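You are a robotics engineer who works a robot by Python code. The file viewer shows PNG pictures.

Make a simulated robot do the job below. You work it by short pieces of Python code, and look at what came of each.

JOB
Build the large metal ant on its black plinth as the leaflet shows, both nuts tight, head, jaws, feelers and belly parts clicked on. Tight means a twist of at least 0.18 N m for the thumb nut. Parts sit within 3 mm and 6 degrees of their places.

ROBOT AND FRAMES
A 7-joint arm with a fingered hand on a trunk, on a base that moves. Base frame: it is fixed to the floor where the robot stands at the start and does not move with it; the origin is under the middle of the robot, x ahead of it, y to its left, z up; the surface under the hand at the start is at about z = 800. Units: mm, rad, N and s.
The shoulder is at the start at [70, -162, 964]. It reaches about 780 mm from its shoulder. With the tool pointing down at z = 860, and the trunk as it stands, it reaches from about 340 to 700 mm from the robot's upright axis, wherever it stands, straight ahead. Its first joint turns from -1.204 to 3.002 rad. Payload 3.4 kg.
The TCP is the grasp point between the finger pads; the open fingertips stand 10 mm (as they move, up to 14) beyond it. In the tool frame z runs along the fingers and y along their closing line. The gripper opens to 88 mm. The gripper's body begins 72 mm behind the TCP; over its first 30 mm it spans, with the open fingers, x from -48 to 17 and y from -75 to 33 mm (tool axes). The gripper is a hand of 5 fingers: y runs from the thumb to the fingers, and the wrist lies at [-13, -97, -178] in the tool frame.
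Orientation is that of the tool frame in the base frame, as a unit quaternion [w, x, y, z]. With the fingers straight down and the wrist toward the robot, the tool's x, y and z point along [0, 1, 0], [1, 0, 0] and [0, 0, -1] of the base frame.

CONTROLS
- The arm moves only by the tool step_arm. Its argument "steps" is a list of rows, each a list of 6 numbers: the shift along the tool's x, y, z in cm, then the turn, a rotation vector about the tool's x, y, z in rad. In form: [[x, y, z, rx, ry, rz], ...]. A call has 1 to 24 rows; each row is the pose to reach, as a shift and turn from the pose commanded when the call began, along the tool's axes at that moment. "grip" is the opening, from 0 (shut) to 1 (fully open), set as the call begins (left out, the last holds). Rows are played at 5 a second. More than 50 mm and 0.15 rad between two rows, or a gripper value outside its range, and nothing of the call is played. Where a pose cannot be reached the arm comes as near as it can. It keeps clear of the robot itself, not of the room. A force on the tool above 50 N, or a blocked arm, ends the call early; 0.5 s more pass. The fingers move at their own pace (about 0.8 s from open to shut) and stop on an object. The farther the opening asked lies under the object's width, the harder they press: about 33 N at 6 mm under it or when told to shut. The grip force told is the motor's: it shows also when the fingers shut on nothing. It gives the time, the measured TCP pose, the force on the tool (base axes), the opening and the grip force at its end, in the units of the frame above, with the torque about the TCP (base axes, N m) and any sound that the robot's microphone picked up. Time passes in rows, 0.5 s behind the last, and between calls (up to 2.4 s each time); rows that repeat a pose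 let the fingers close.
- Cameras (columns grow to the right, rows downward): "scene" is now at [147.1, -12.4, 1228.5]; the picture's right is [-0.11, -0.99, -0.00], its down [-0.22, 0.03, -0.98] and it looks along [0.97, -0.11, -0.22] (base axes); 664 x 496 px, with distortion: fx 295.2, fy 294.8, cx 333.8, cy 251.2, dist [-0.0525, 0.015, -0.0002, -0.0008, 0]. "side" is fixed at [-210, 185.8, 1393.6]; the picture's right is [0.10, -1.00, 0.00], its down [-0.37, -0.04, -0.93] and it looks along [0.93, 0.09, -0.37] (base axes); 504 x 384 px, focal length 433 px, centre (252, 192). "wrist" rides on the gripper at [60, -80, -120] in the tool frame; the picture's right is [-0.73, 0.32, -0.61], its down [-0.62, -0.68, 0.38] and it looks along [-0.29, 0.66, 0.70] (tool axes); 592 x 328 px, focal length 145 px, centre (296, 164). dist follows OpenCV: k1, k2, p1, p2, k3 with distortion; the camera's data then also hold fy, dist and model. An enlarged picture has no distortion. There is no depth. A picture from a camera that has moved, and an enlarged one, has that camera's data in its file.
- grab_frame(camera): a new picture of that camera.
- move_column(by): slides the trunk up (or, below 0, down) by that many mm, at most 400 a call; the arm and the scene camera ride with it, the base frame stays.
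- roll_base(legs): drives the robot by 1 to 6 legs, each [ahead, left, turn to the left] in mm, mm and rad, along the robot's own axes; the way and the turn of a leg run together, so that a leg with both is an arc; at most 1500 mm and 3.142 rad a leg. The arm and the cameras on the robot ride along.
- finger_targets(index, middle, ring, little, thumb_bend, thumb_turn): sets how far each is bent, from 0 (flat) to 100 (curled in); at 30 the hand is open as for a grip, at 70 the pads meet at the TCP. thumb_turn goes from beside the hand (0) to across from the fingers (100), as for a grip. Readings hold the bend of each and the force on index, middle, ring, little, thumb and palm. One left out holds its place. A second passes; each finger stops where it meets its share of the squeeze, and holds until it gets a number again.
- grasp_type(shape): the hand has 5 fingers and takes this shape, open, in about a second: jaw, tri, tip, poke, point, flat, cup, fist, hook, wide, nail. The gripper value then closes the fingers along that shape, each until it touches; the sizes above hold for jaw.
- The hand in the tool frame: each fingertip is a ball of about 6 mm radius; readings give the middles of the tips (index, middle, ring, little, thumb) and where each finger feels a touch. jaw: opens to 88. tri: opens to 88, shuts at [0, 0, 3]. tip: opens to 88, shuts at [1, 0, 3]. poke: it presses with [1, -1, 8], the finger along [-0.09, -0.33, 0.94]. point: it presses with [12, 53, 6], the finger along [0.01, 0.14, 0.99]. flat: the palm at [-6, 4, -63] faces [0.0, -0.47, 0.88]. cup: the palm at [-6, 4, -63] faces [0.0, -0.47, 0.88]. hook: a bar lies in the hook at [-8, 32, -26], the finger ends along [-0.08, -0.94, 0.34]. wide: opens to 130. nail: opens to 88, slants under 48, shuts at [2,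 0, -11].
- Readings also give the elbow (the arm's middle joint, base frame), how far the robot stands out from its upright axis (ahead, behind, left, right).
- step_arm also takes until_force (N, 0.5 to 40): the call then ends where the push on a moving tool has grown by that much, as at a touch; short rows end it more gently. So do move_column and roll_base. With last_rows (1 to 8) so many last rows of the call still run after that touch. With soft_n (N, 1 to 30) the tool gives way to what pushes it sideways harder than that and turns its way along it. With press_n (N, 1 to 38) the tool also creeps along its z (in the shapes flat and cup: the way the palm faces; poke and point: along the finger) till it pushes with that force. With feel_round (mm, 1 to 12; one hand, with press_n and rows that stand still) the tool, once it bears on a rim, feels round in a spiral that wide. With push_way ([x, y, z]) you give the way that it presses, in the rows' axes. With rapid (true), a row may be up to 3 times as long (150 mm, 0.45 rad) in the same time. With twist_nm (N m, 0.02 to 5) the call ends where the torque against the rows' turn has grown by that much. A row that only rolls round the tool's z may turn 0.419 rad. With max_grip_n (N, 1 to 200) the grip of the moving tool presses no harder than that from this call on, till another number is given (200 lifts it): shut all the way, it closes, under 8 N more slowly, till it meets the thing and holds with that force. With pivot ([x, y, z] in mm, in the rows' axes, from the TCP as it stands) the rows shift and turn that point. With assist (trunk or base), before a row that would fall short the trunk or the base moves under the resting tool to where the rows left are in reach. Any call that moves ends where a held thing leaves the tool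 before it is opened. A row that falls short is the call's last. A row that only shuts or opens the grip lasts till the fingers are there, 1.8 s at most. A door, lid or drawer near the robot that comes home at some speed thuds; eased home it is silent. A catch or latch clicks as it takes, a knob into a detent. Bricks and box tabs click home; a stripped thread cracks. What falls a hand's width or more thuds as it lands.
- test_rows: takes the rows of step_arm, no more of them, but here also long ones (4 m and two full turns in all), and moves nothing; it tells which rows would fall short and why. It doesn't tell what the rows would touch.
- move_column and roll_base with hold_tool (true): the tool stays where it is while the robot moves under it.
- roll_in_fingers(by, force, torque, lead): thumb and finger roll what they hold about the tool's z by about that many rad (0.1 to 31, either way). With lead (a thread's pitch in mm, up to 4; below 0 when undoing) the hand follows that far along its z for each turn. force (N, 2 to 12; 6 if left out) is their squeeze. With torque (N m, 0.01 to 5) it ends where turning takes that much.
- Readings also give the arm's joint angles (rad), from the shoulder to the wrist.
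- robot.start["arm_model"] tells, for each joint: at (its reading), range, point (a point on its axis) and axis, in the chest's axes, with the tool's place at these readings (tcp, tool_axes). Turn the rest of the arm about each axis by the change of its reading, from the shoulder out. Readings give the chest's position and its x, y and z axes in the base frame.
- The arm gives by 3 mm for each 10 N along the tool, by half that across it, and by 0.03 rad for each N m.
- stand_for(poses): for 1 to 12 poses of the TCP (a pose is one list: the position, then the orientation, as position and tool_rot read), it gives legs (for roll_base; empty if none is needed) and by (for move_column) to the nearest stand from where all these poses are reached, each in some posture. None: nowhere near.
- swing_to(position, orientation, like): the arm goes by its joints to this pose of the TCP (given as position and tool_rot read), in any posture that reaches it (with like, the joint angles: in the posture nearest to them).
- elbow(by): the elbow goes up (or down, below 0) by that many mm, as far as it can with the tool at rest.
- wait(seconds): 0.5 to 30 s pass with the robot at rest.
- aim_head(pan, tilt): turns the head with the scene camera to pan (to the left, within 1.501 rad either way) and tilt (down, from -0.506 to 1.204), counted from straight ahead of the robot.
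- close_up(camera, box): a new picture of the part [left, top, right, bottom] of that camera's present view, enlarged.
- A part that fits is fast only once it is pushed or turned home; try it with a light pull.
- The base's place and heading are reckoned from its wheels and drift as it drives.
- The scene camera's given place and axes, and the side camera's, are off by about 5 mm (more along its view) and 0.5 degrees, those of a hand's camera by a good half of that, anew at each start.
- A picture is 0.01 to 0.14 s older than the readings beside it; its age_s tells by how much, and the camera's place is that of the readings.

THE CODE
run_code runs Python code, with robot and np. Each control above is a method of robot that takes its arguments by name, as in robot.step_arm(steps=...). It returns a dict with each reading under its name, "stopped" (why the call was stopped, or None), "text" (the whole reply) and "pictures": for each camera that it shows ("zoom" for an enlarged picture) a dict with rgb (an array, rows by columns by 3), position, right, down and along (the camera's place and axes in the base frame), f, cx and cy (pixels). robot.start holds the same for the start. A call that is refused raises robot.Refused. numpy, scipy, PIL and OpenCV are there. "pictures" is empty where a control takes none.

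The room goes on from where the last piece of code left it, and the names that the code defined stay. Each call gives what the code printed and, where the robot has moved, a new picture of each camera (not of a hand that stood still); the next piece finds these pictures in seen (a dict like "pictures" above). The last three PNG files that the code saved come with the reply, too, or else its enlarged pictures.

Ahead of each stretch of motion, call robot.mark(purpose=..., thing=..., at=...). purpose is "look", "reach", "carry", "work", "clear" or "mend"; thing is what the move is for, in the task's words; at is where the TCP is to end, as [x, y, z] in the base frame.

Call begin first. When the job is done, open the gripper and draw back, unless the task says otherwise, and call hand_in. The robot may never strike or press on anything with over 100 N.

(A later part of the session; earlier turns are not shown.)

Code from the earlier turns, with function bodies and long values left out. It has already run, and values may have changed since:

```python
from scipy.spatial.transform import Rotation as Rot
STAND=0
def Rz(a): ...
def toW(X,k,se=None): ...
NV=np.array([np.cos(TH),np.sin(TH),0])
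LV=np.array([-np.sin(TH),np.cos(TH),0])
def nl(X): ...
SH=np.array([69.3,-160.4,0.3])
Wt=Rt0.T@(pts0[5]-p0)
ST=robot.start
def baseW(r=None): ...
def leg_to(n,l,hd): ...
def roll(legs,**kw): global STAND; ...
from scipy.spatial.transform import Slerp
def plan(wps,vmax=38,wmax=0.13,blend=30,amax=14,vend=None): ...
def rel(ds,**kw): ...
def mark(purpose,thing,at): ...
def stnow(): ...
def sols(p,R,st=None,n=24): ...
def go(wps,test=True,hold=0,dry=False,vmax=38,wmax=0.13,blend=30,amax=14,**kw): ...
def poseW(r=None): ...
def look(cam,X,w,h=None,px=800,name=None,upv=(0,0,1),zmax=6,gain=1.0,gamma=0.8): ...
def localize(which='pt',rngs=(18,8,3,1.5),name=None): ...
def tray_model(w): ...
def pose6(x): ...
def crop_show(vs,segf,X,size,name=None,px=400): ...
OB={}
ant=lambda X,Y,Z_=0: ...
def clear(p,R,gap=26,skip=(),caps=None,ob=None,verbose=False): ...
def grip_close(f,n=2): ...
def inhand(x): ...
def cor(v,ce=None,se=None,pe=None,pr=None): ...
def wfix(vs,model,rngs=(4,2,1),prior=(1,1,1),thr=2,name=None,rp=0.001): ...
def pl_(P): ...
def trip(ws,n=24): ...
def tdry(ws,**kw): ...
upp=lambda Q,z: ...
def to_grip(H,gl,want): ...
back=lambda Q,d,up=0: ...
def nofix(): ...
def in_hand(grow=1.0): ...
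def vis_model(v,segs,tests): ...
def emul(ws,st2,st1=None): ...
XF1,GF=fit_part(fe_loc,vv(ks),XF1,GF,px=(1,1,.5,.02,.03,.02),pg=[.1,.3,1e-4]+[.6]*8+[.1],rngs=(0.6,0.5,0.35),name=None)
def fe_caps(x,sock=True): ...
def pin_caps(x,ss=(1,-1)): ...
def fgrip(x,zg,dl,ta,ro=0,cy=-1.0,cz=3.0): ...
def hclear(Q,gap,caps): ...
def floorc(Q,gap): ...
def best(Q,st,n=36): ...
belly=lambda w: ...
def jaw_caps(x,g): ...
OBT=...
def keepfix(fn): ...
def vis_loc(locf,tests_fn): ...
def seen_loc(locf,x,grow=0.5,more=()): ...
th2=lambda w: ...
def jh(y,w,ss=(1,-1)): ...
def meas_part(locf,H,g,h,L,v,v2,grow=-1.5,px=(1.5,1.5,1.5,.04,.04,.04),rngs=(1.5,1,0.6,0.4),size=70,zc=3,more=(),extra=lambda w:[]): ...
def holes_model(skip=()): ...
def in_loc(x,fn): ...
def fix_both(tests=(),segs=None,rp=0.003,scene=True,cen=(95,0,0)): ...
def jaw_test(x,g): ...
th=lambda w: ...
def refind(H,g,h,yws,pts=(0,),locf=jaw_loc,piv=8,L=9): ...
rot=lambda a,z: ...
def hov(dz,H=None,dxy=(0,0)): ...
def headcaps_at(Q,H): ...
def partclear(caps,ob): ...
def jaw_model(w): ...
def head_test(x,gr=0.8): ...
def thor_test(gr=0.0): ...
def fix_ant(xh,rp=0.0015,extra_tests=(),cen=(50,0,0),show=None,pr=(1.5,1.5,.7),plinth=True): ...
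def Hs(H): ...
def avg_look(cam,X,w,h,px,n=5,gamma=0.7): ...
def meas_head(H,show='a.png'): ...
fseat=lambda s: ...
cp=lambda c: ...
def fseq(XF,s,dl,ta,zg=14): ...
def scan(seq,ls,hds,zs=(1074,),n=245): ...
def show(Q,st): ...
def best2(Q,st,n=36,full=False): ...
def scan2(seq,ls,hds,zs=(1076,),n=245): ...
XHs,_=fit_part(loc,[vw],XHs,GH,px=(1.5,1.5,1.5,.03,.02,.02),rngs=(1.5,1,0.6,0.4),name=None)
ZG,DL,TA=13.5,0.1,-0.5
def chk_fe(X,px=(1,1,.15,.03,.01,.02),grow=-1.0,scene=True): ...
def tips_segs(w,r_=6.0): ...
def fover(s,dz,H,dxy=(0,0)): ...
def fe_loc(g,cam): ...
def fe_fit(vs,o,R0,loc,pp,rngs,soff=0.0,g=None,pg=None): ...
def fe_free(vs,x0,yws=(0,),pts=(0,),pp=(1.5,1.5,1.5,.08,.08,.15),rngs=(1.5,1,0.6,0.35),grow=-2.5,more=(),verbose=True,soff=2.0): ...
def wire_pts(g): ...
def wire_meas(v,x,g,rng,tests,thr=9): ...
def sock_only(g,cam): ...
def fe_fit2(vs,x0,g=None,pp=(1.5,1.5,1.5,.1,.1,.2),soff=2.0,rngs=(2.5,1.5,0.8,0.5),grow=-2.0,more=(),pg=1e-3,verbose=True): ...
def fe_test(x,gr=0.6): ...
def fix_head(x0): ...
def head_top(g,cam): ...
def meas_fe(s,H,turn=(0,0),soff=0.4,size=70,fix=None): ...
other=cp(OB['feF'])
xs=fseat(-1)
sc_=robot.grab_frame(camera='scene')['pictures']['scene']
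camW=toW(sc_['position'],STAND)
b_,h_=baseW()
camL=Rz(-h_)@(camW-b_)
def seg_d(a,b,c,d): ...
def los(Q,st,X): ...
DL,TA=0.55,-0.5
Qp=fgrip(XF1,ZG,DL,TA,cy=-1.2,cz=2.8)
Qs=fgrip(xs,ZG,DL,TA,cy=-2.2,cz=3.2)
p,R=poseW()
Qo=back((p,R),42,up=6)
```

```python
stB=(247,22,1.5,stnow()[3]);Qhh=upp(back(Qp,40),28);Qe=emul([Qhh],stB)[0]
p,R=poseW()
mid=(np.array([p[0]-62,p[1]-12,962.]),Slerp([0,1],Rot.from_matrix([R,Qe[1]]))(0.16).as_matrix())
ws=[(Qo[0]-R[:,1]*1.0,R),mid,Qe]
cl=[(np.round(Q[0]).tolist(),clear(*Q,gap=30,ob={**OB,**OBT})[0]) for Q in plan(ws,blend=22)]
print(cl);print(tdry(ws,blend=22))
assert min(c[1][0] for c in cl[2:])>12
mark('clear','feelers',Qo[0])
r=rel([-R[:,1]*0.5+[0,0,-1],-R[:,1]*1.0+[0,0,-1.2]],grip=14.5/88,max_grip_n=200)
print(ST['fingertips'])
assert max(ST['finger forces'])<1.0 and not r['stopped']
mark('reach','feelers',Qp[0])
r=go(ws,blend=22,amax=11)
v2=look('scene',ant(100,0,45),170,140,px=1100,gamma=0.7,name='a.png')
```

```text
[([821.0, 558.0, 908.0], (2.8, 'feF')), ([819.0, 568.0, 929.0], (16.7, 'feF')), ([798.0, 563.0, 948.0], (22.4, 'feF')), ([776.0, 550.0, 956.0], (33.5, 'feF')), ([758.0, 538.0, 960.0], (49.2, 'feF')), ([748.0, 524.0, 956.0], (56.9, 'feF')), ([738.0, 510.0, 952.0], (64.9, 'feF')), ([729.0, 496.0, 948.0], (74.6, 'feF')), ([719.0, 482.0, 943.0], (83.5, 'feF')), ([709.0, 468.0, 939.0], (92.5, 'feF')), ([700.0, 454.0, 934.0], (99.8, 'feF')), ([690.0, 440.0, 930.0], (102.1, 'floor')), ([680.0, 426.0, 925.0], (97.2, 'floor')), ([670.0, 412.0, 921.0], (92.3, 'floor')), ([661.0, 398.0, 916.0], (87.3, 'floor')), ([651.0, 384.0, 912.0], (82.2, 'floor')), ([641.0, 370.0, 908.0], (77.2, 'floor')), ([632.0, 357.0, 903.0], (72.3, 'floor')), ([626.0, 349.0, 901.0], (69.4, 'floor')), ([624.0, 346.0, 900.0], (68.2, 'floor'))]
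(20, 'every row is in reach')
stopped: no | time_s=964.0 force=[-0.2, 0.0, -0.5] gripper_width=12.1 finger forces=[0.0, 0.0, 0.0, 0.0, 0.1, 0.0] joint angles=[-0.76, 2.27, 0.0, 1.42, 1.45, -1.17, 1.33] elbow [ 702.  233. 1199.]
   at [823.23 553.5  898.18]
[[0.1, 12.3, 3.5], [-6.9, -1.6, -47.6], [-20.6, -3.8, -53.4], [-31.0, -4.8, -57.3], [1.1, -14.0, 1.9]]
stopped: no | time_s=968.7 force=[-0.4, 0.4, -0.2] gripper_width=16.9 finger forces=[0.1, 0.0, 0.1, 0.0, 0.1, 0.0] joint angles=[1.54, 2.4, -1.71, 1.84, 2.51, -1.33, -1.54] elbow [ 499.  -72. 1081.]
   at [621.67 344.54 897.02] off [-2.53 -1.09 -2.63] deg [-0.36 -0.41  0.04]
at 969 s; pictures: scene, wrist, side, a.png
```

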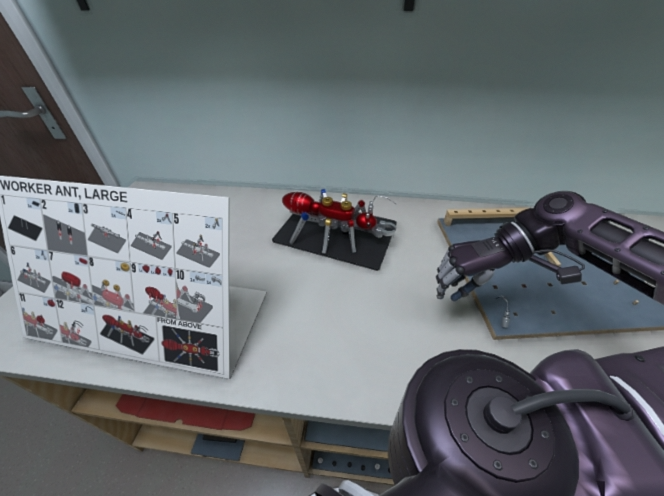

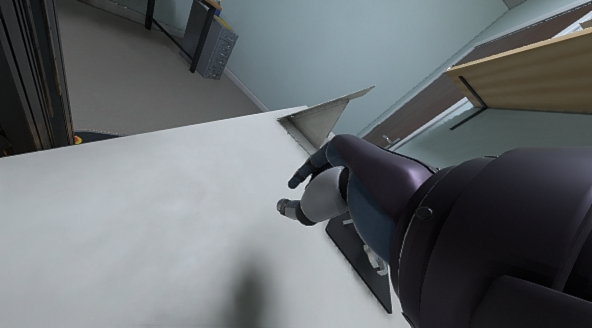

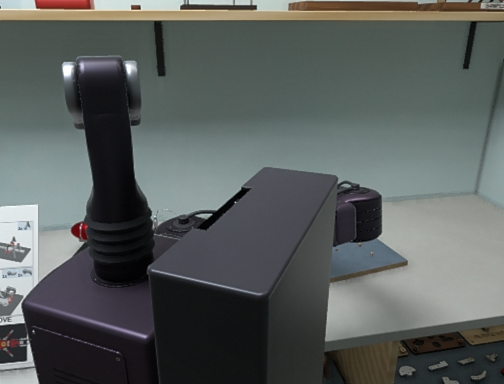

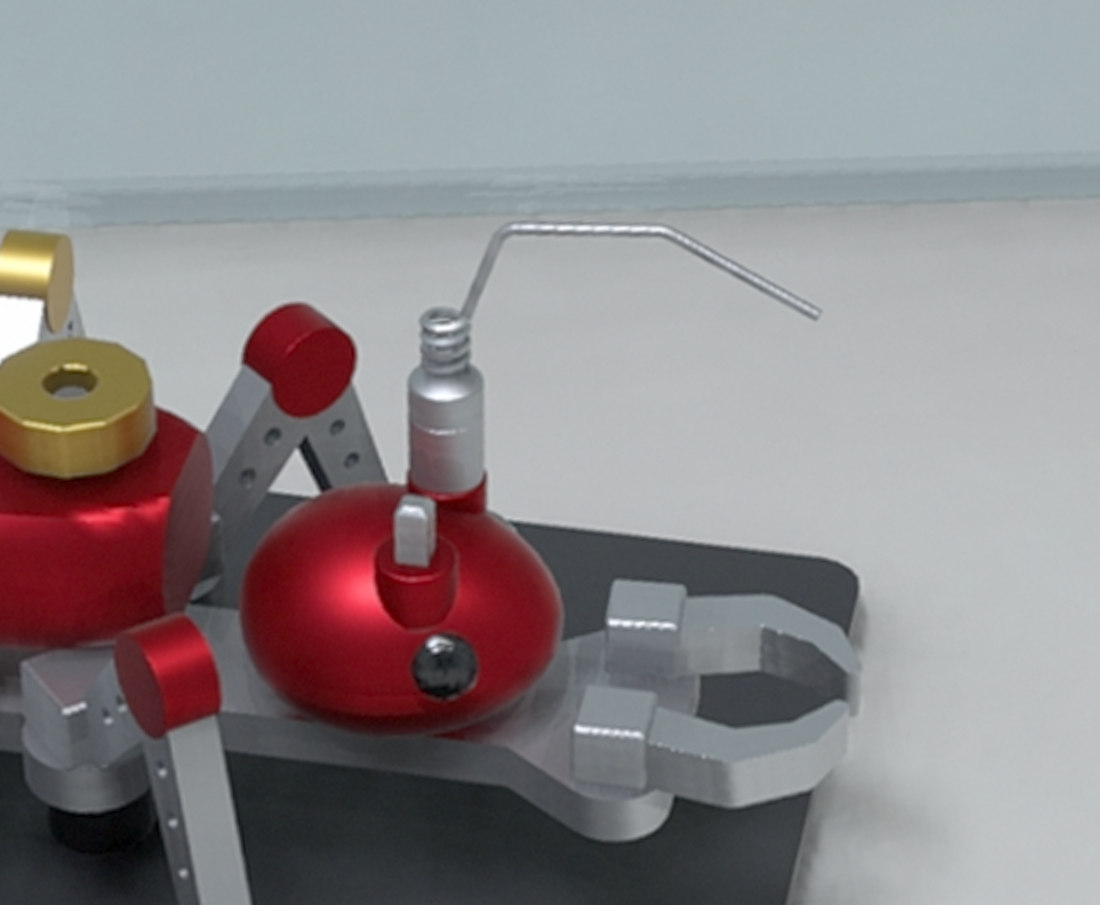

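```python
lg=leg_to(*stB[:3]);b0,h0=baseW();P=b0.copy();ns=[]
for i in range(100):
    P=P+Rz(h0+lg[2]*(i+.5)/100)@np.array([lg[0],lg[1],0])/100;ns.append(nl(P)[0])
print(lg,min(ns),max(ns),nl(P))
if max(ns)<252.5:
    mark('reach','feelers',Qp[0])
    r=roll([lg])
    vs=localize('pt',rngs=(14,8,3,1.5),name='b.png')
    print(poseW()[0],Qhh[0])
```

```text
[-209.0847637055995, -104.05897404674279, 0.1996515545374482] 241.50149695616074 247.42186758214862 [247.  22.   0.]
stopped: no | time_s=970.8 force=[1.4, -0.4, 0.0] gripper_width=16.9 finger forces=[0.0, 0.1, 0.0, 0.1, 0.1, 0.0] joint angles=[1.54, 2.4, -1.71, 1.84, 2.51, -1.33, -1.54] elbow [ 561. -251. 1084.]
stand 14 [250.33  22.58   0.  ] 1.4933484454625519
efit n 281 median 0.07 inliers 0.82 | stand 14 change [-6.14  0.74] 0.22242594833382426 base [245.04  22.5    0.  ] 1.4972305106028478
[673.55 207.83 897.75] [676.1  213.14 899.65]
at 971 s; pictures: scene, wrist, side, b.png
```

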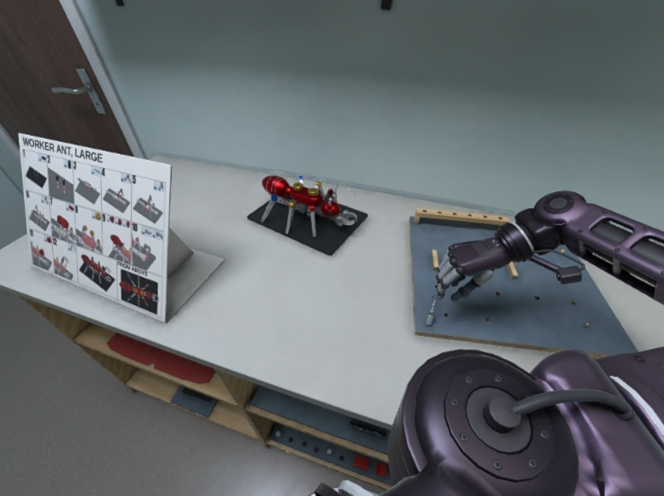

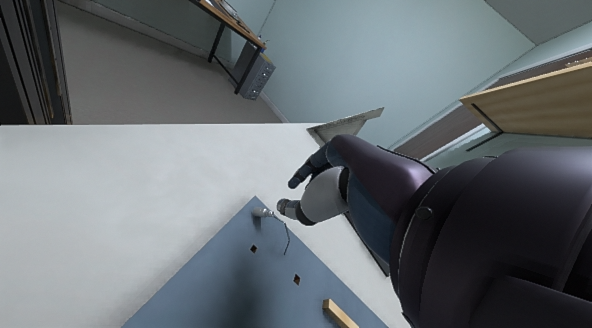

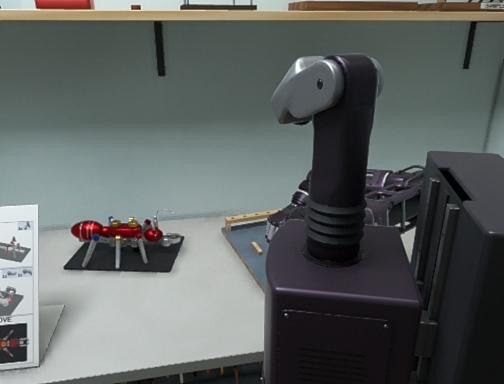

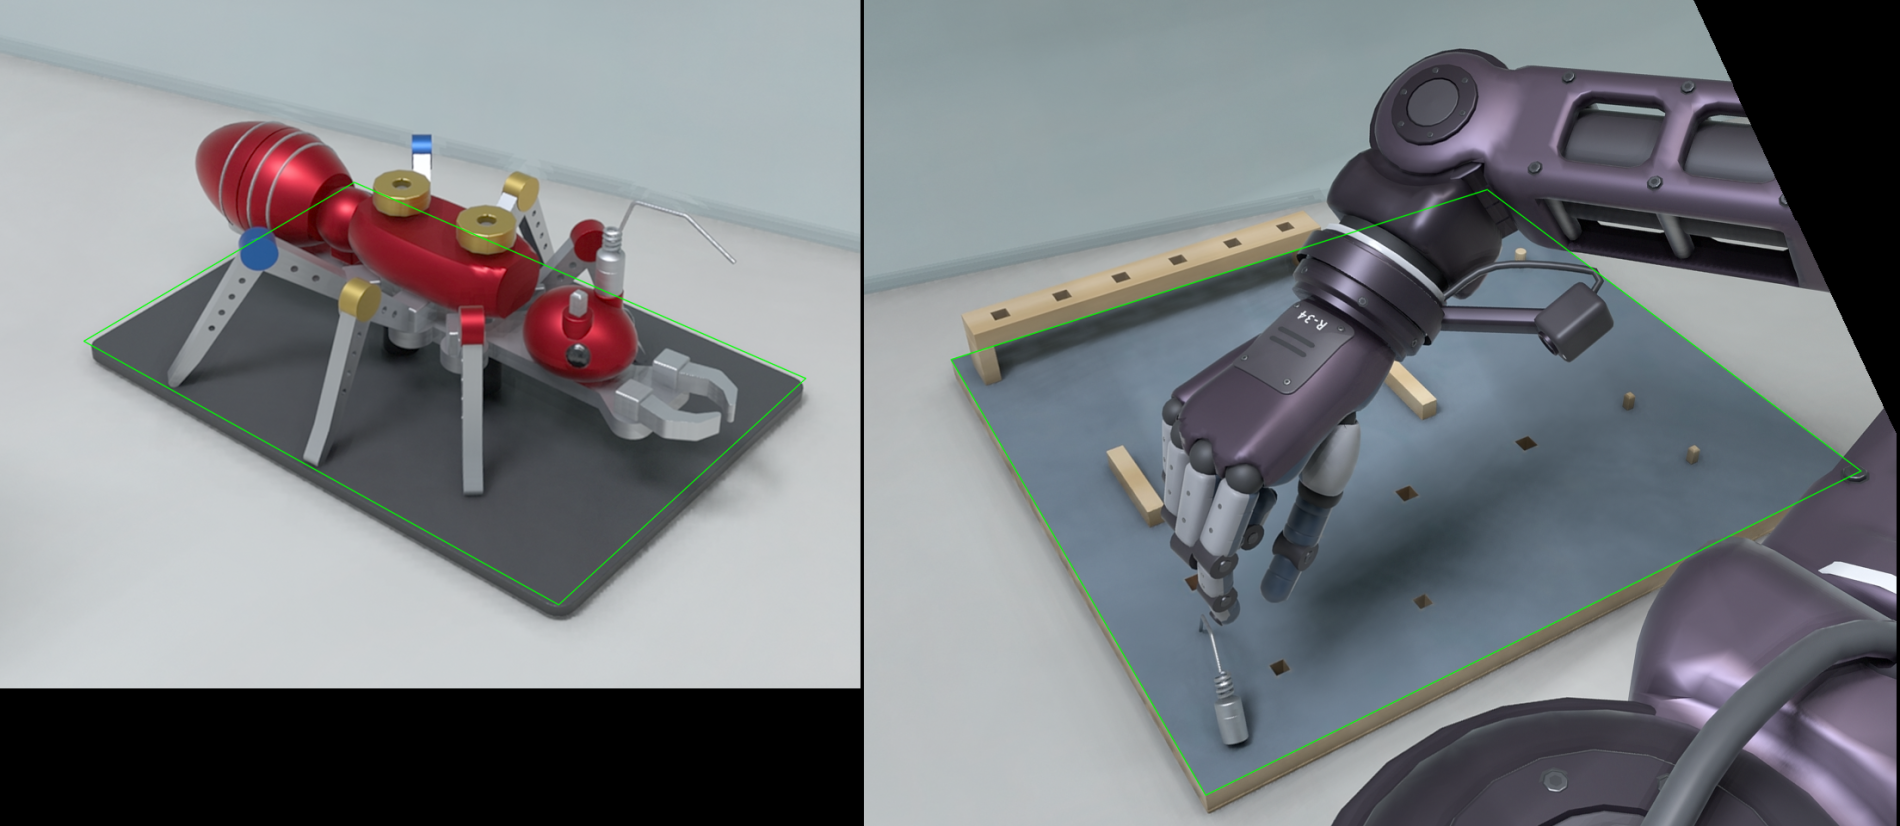

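```python
def tray_fix3(name=None):
    nofix();p=poseW()[0];v2=look('wrist',[p[0]+30,p[1]-40,816],420,420,px=1300)
    segs=vis_model(v2,th(cor(v2)),[in_hand(2.0)])(None)
    wfix([v2],lambda w:tray_model(w)+segs,rngs=(8,5,3,1.5,0.8),prior=(2,2,.7),name=name);return v2
tray_fix3('b.png')
def views_fe(X):
    vw=look('wrist',X[:3]+pose6(X)[1]@[20,0,22],120,120,px=1400,gamma=0.7);u=avg_look('scene',X[:3]+pose6(X)[1]@[20,0,22],110,110,1100,n=3);return vw,u
vw,u=views_fe(XF1)
x,sf,_=fe_fit2([vw,u],XF1,pp=(1.5,1.5,.15,.03,.02,.05),soff=2.0);x,sf,_=fe_fit2([vw,u],x,pp=(1.5,1.5,.15,.03,.02,.05),soff=2.0,rngs=(1,.6,.4));print(x-XF1)
crop_show([vw,u],sf,XF1[:3]+pose6(XF1)[1]@[20,0,22],95,'a.png',px=940)
```

```text
efit n 137 median 0.02 inliers 0.99 | hand pose fix [ 0.18  0.09 -0.78] [ 0.01 -0.   -0.02] (was [ 0.92  0.67 -0.75] )
n/rms [(55, 0.11), (19, 0.38), (50, 0.05), (12, 0.16)] grip pt [-7.28 -6.26 67.96] turn [-0.2 -0.2 -0.1] soff [-0.16  0.31] dg 
n/rms [(54, 0.08), (19, 0.36), (52, 0.05), (13, 0.12)] grip pt [-7.23 -6.31 67.82] turn [0.1 0.  0.1] soff [-0.26  0.39] dg 
[-0.01 -0.15  0.24 -0.   -0.   -0.  ]
at 971 s; pictures: b.png, a.png
```

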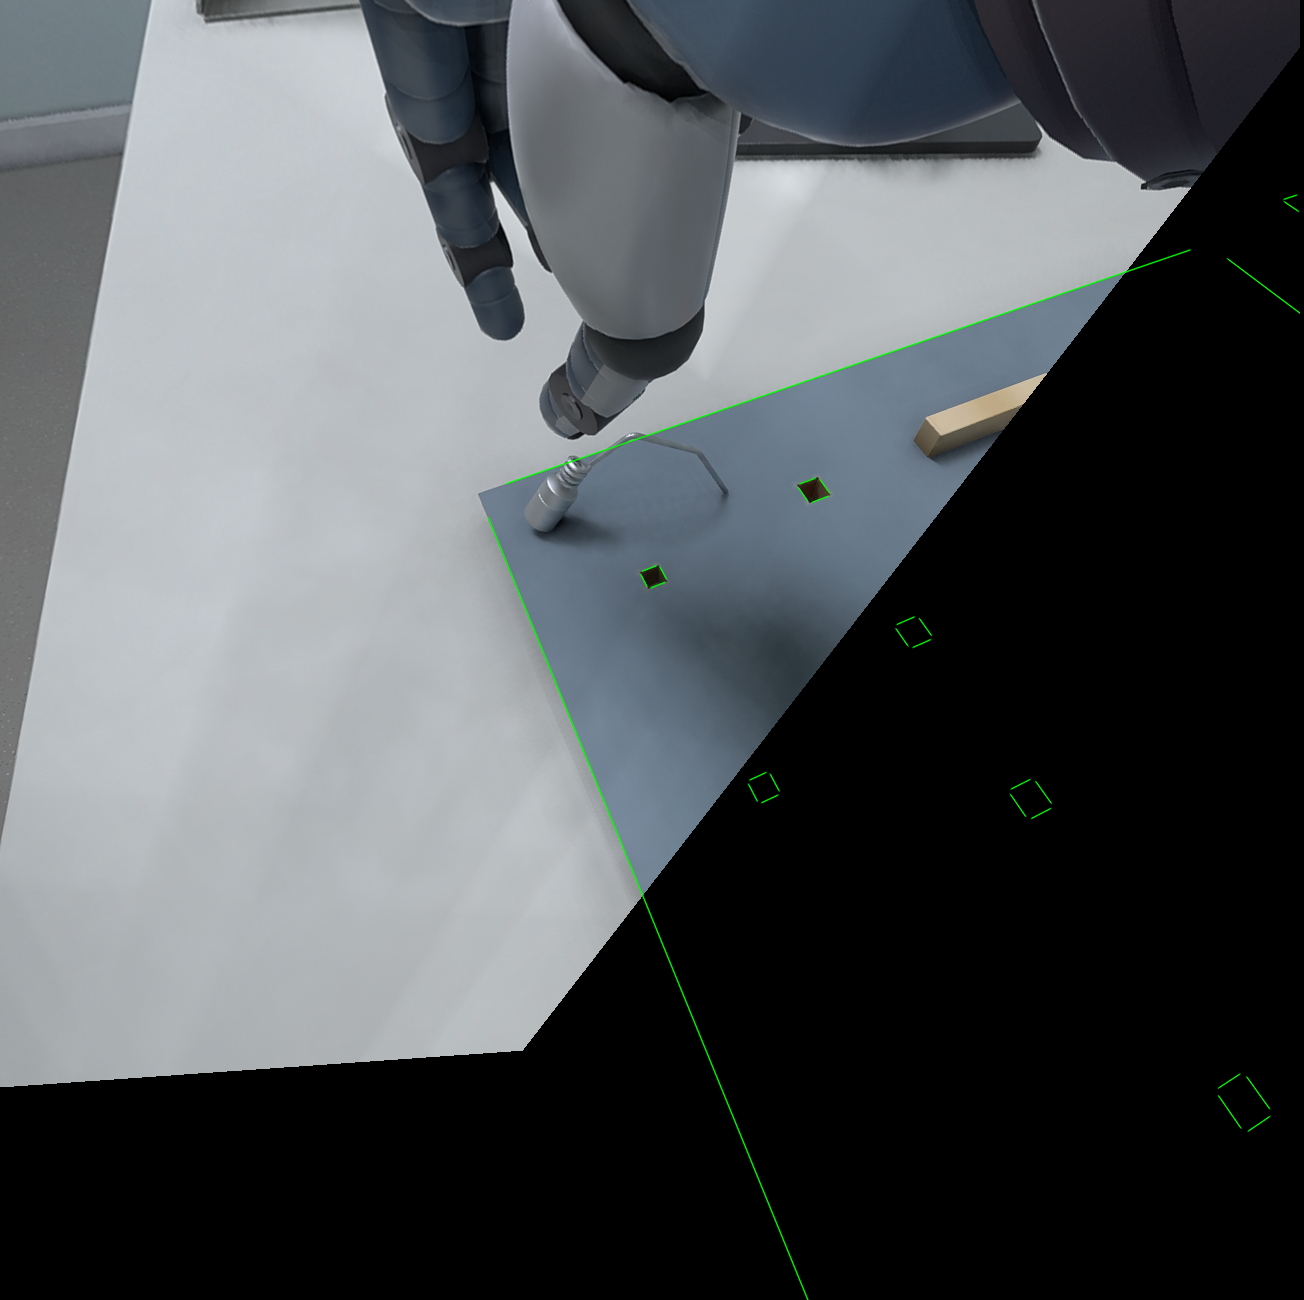

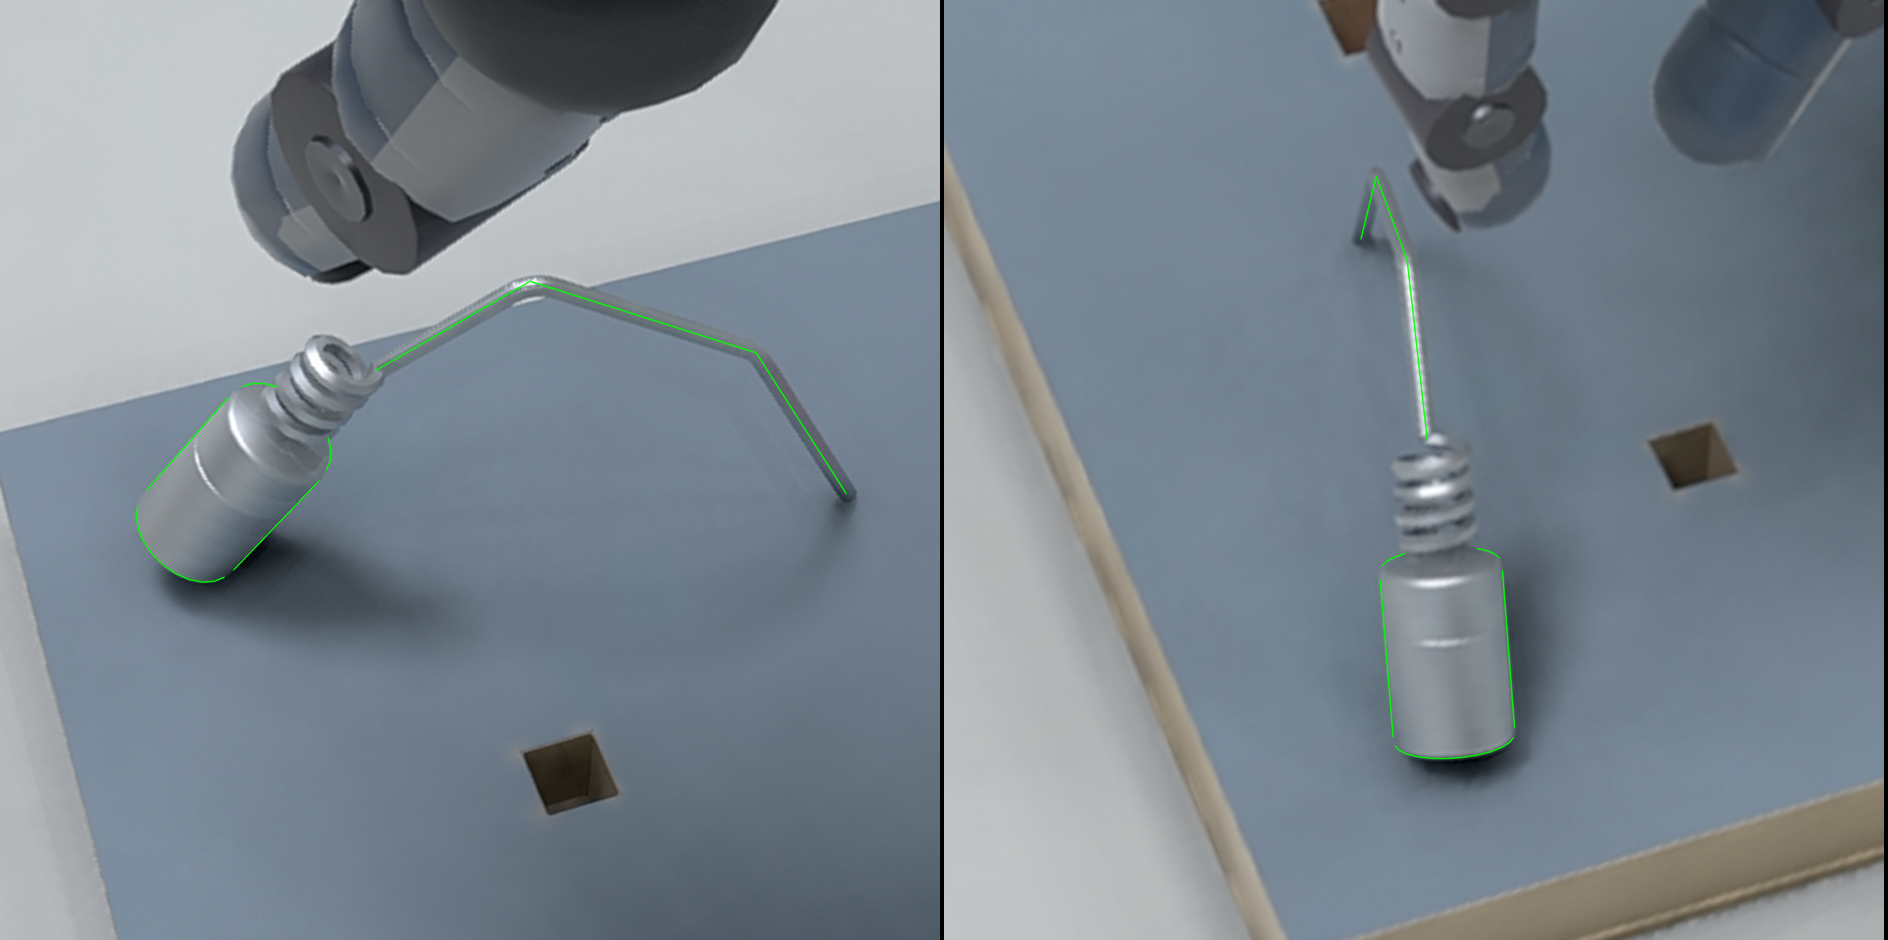

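```python
XF1=x.copy();ZG=13.5
Qp=fgrip(XF1,ZG,DL,TA,cy=-1.3,cz=2.8)
print([(d,clear(*back(Qp,d),gap=34,ob={'wire':fe_caps(XF1,False),'sock':fe_caps(XF1)[:1]},verbose=True)) for d in (30,22,15,10,5,0)])
mark('reach','feelers',Qp[0])
r=go([back(Qp,30),back(Qp,6)],vmax=14,amax=6,blend=10,grip=22.5/88,hold=1)
print(ST['fingertips'])
def chk_fe(X,pp=(1.5,1.5,.15,.03,.02,.05)):
    tray_fix3();vw,u=views_fe(X)
    x,sf,_=fe_fit2([vw,u],X,pp=pp,soff=1.0,rngs=(2.5,1.5,.8,.5));x,sf,_=fe_fit2([vw,u],x,pp=pp,soff=1.0,rngs=(.8,.5,.4));print('moved',np.round(x-X,3))
    crop_show([vw,u],lambda w:sf(w)+tips_segs(w),X[:3]+pose6(X)[1]@[18,0,20],95,'a.png',px=940);return x,inhand(x)
x,H=chk_fe(XF1)
```

```text
[(30, [(12.8, 'wire'), (18.6, 'sock'), (30.5, 'floor')]), (22, [(7.8, 'wire'), (11.9, 'sock'), (22.9, 'floor')]), (15, [(5.6, 'wire'), (6.9, 'sock'), (16.2, 'floor')]), (10, [(4.1, 'sock'), (4.7, 'wire'), (11.4, 'floor')]), (5, [(2.5, 'sock'), (4.9, 'wire'), (6.7, 'floor')]), (0, [(1.9, 'floor'), (2.3, 'sock'), (6.6, 'wire')])]
stopped: no | time_s=973.5 force=[0.1, 0.4, 0.0] gripper_width=22.9 finger forces=[0.1, 0.0, 0.0, 0.1, 0.0, 0.0] joint angles=[1.56, 2.33, -1.92, 1.82, 2.51, -1.18, -1.67] elbow [ 574. -240. 1070.]
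   at [669.04 222.86 838.51] off [ 1.06  3.02 -1.1 ] deg [-0.2   0.   -0.08]
[[0.1, 17.1, 2.3], [-7.0, -3.0, -39.1], [-21.3, -5.6, -46.2], [-29.7, -7.5, -52.3], [0.0, -17.3, 2.5]]
efit n 84 median 0.04 inliers 0.96 | hand pose fix [ 0.08 -0.75  0.21] [ 0.02 -0.05  0.02] (was [ 0.88 -0.24  0.21] )
n/rms [(60, 0.13), (13, 0.11), (68, 0.07), (3, 0.15)] grip pt [ 1.89 -2.67  7.32] turn [-0.1 -0.1 -1.5] soff [-0.31  0.34] dg 
n/rms [(59, 0.11), (13, 0.11), (68, 0.07), (3, 0.16)] grip pt [ 1.88 -2.65  7.34] turn [-0. -0. -0.] soff [-0.29  0.33] dg 
moved [ 0.08 -0.07 -0.05 -0.03 -0.   -0.02]
at 974 s; pictures: scene, wrist, side, a.png
```

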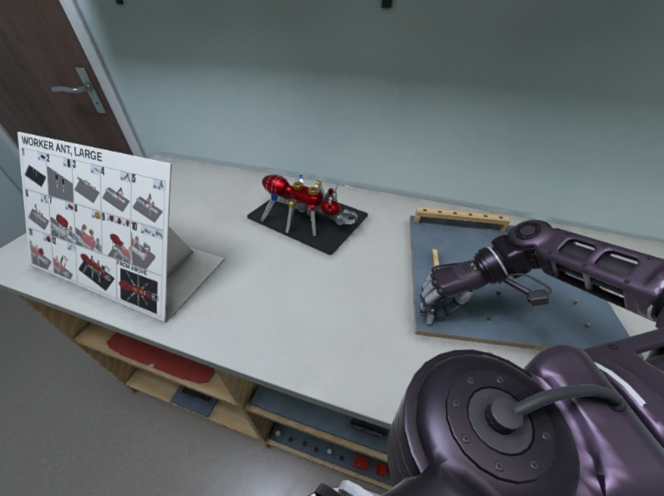

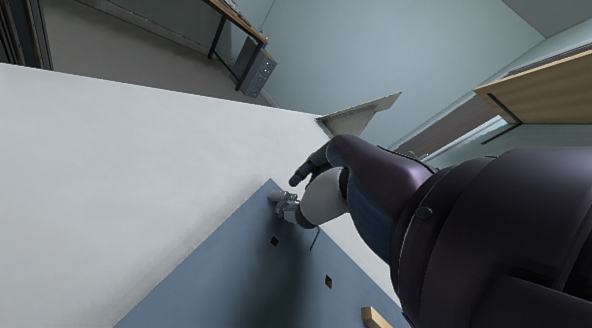

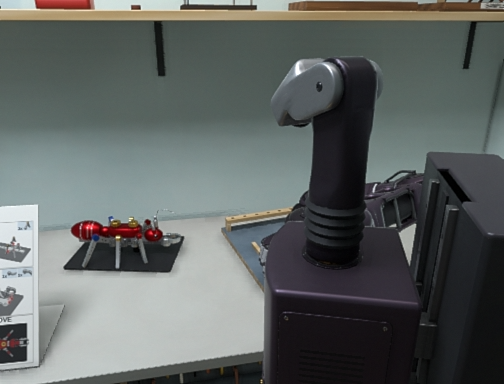

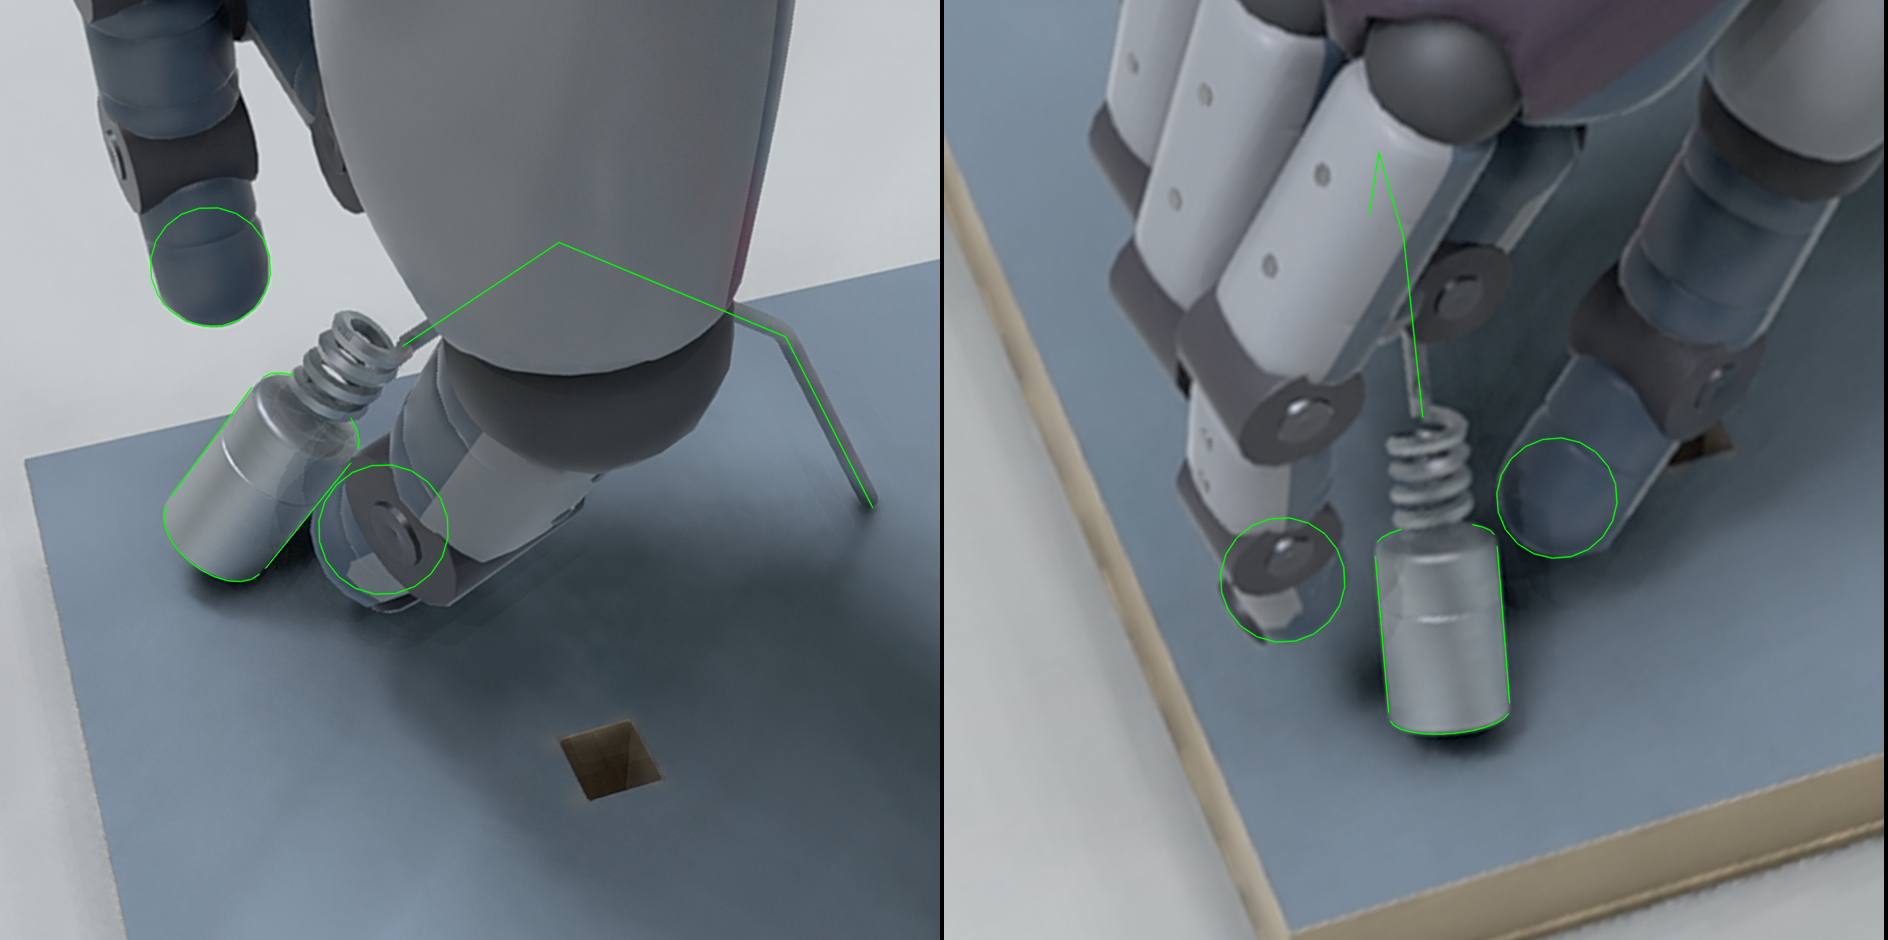

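```python
d=to_grip(H,(0,0,ZG),(0.2,-1.3,3.2));print(d)
p,R=poseW();dz=R[:,2]*(d@R[:,2]);dl=d-dz
r=rel([dl*0.6+dz*0.25,dl+dz*0.6,d*1.0],until_force=2.0)
x,H=chk_fe(XF1)
```

```text
[-1.37 -1.28 -4.28]
stopped: no | time_s=974.5 force=[0.3, -0.7, -0.8] gripper_width=22.9 finger forces=[0.0, 0.1, 0.1, 0.1, 0.0, 0.0] joint angles=[1.57, 2.34, -1.93, 1.82, 2.5, -1.18, -1.68] elbow [ 577. -241. 1068.]
   at [667.73 220.5  833.7 ]
efit n 80 median 0.04 inliers 0.97 | hand pose fix [-0.31  0.68  0.13] [ 0.03 -0.01  0.  ] (was [ 0.49  0.65 -0.5 ] )
n/rms [(59, 0.08), (12, 0.03), (68, 0.07)] grip pt [-0.03 -0.93  3.35] turn [ 0.4 -0.2 -1.3] soff [-0.29  0.32] dg 
n/rms [(59, 0.08), (12, 0.02), (68, 0.07)] grip pt [-0.03 -0.94  3.34] turn [ 0.  -0.   0.1] soff [-0.3   0.33] dg 
moved [ 0.03 -0.06  0.   -0.03 -0.   -0.01]
at 975 s; pictures: scene, wrist, side, a.png
```

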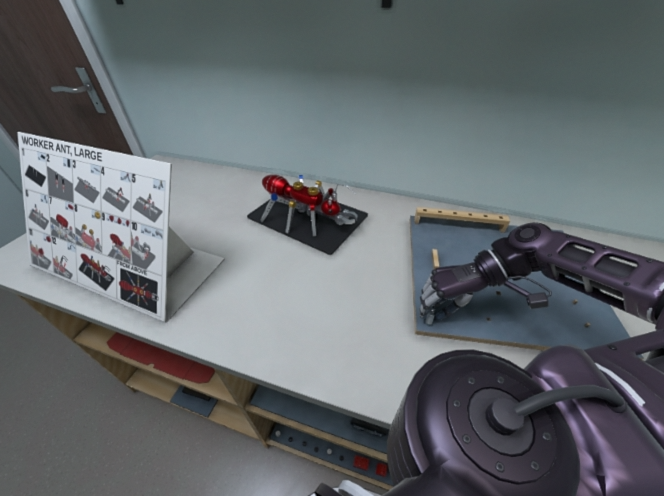

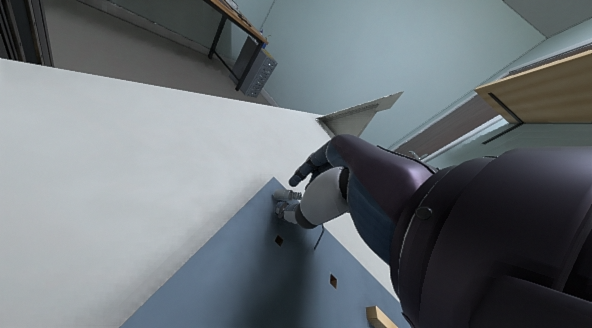

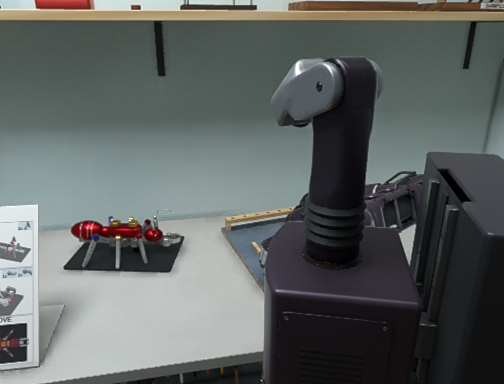

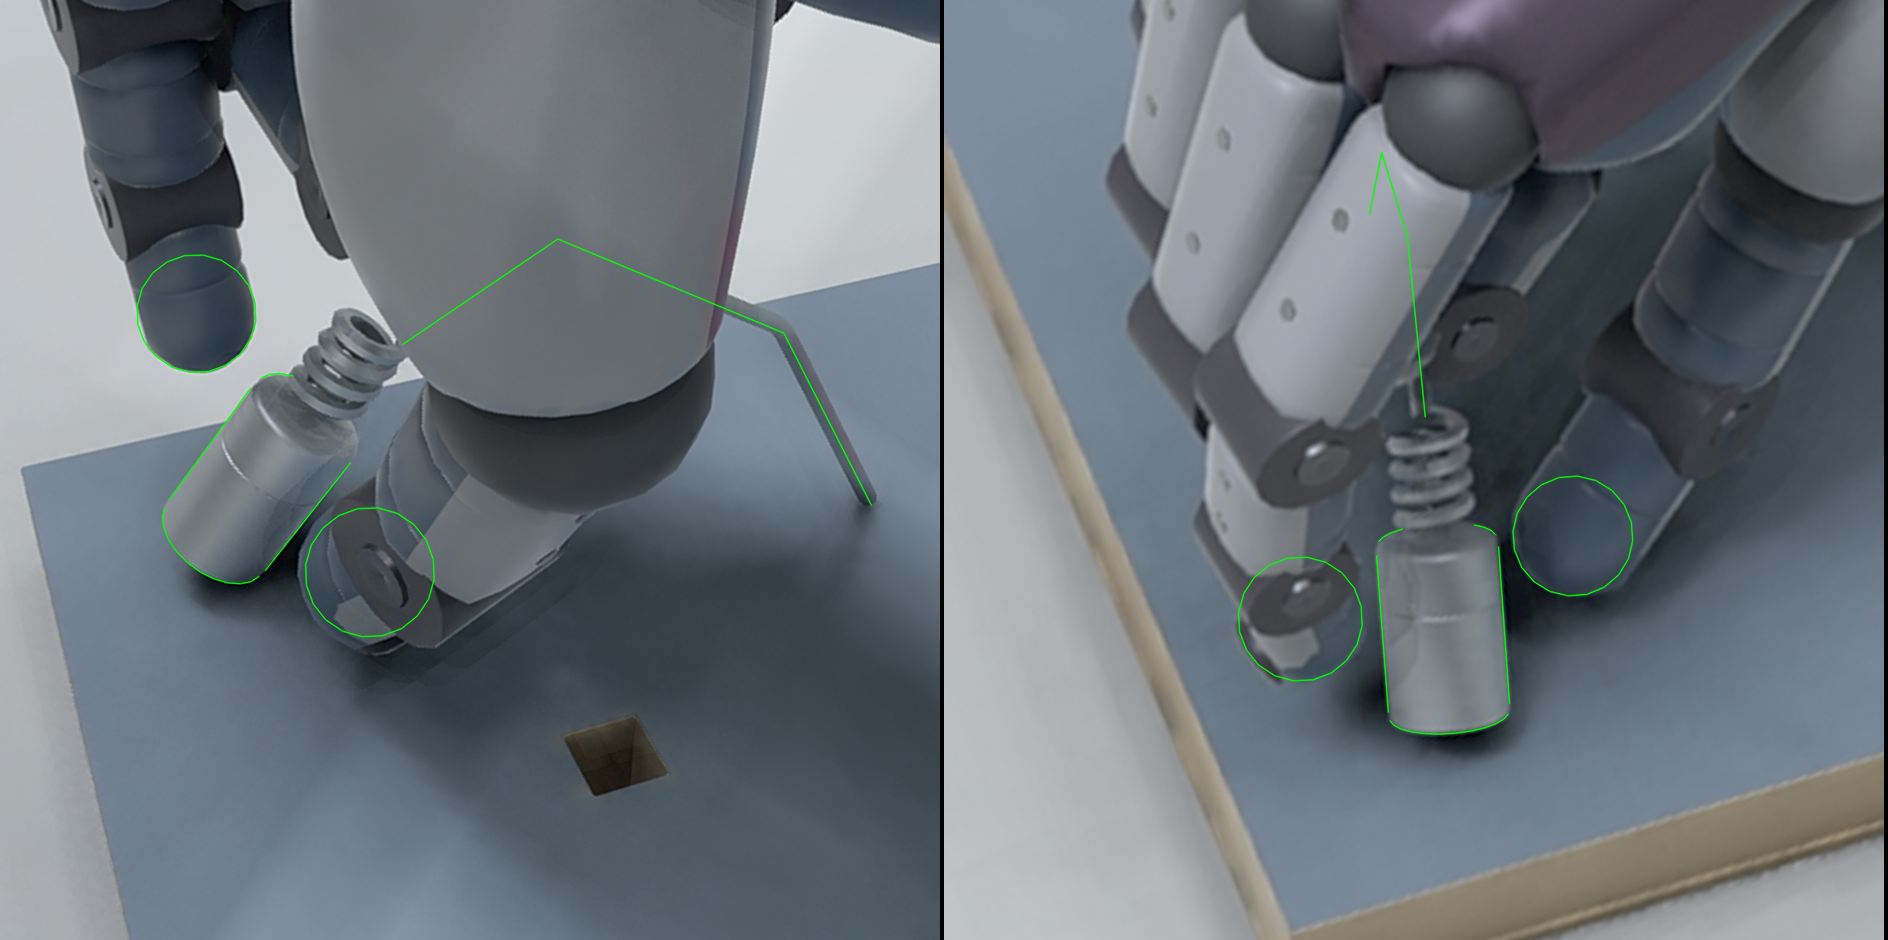

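```python
mark('work','feelers',poseW()[0])
r=grip_close(6)
x,H=chk_fe(XF1,pp=(1.5,1.5,1,.08,.08,.15))
```

```text
stopped: no | time_s=976.0 force=[-0.2, 0.5, 1.0] gripper_width=6.5 finger forces=[3.3, 0.1, 0.1, 0.0, 3.1, 0.0] joint angles=[1.57, 2.34, -1.93, 1.82, 2.51, -1.18, -1.68] elbow [ 577. -241. 1068.]
   > mean force: [0.03, -0.27, 0.25]
   > touch: [[-0.5, 6.3, 3.6], -, -, -, [-0.1, -4.5, 2.7]]
   at [666.93 220.49 834.43]
stopped: no | time_s=976.9 force=[-0.1, 0.1, -0.2] gripper_width=9.1 finger forces=[4.1, 0.0, 0.1, 0.1, 4.1, 0.0] joint angles=[1.57, 2.34, -1.93, 1.82, 2.5, -1.18, -1.68] elbow [ 577. -241. 1068.]
   > mean force: [0.2, -0.3, 0.27]
   > touch: [[-0.3, 4.9, 2.8], -, -, -, [-0.1, -5.1, 2.1]]
   at [667.04 220.4  834.13]
[[1.5, 10.3, 2.4], [-6.8, -2.7, -46.5], [-21.3, -4.5, -53.0], [-30.7, -4.7, -56.7], [-0.5, -9.5, 1.9]]
efit n 77 median 0.06 inliers 0.99 | hand pose fix [-0.26  0.65 -0.05] [ 0.03 -0.02  0.01] (was [ 0.49  0.64 -0.46] )
n/rms [(48, 0.14), (14, 0.13), (49, 0.08)] grip pt [-0.28  0.1   3.04] turn [-3.2  0.3 -3. ] soff [-0.48  0.51] dg 
n/rms [(46, 0.11), (14, 0.12), (47, 0.07)] grip pt [-0.29  0.11  3.06] turn [-0.1 -0.  -0.1] soff [-0.49  0.51] dg 
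moved [-0.07 -0.19  0.29 -0.07  0.   -0.1 ]
at 977 s; pictures: scene, wrist, side, a.png
```

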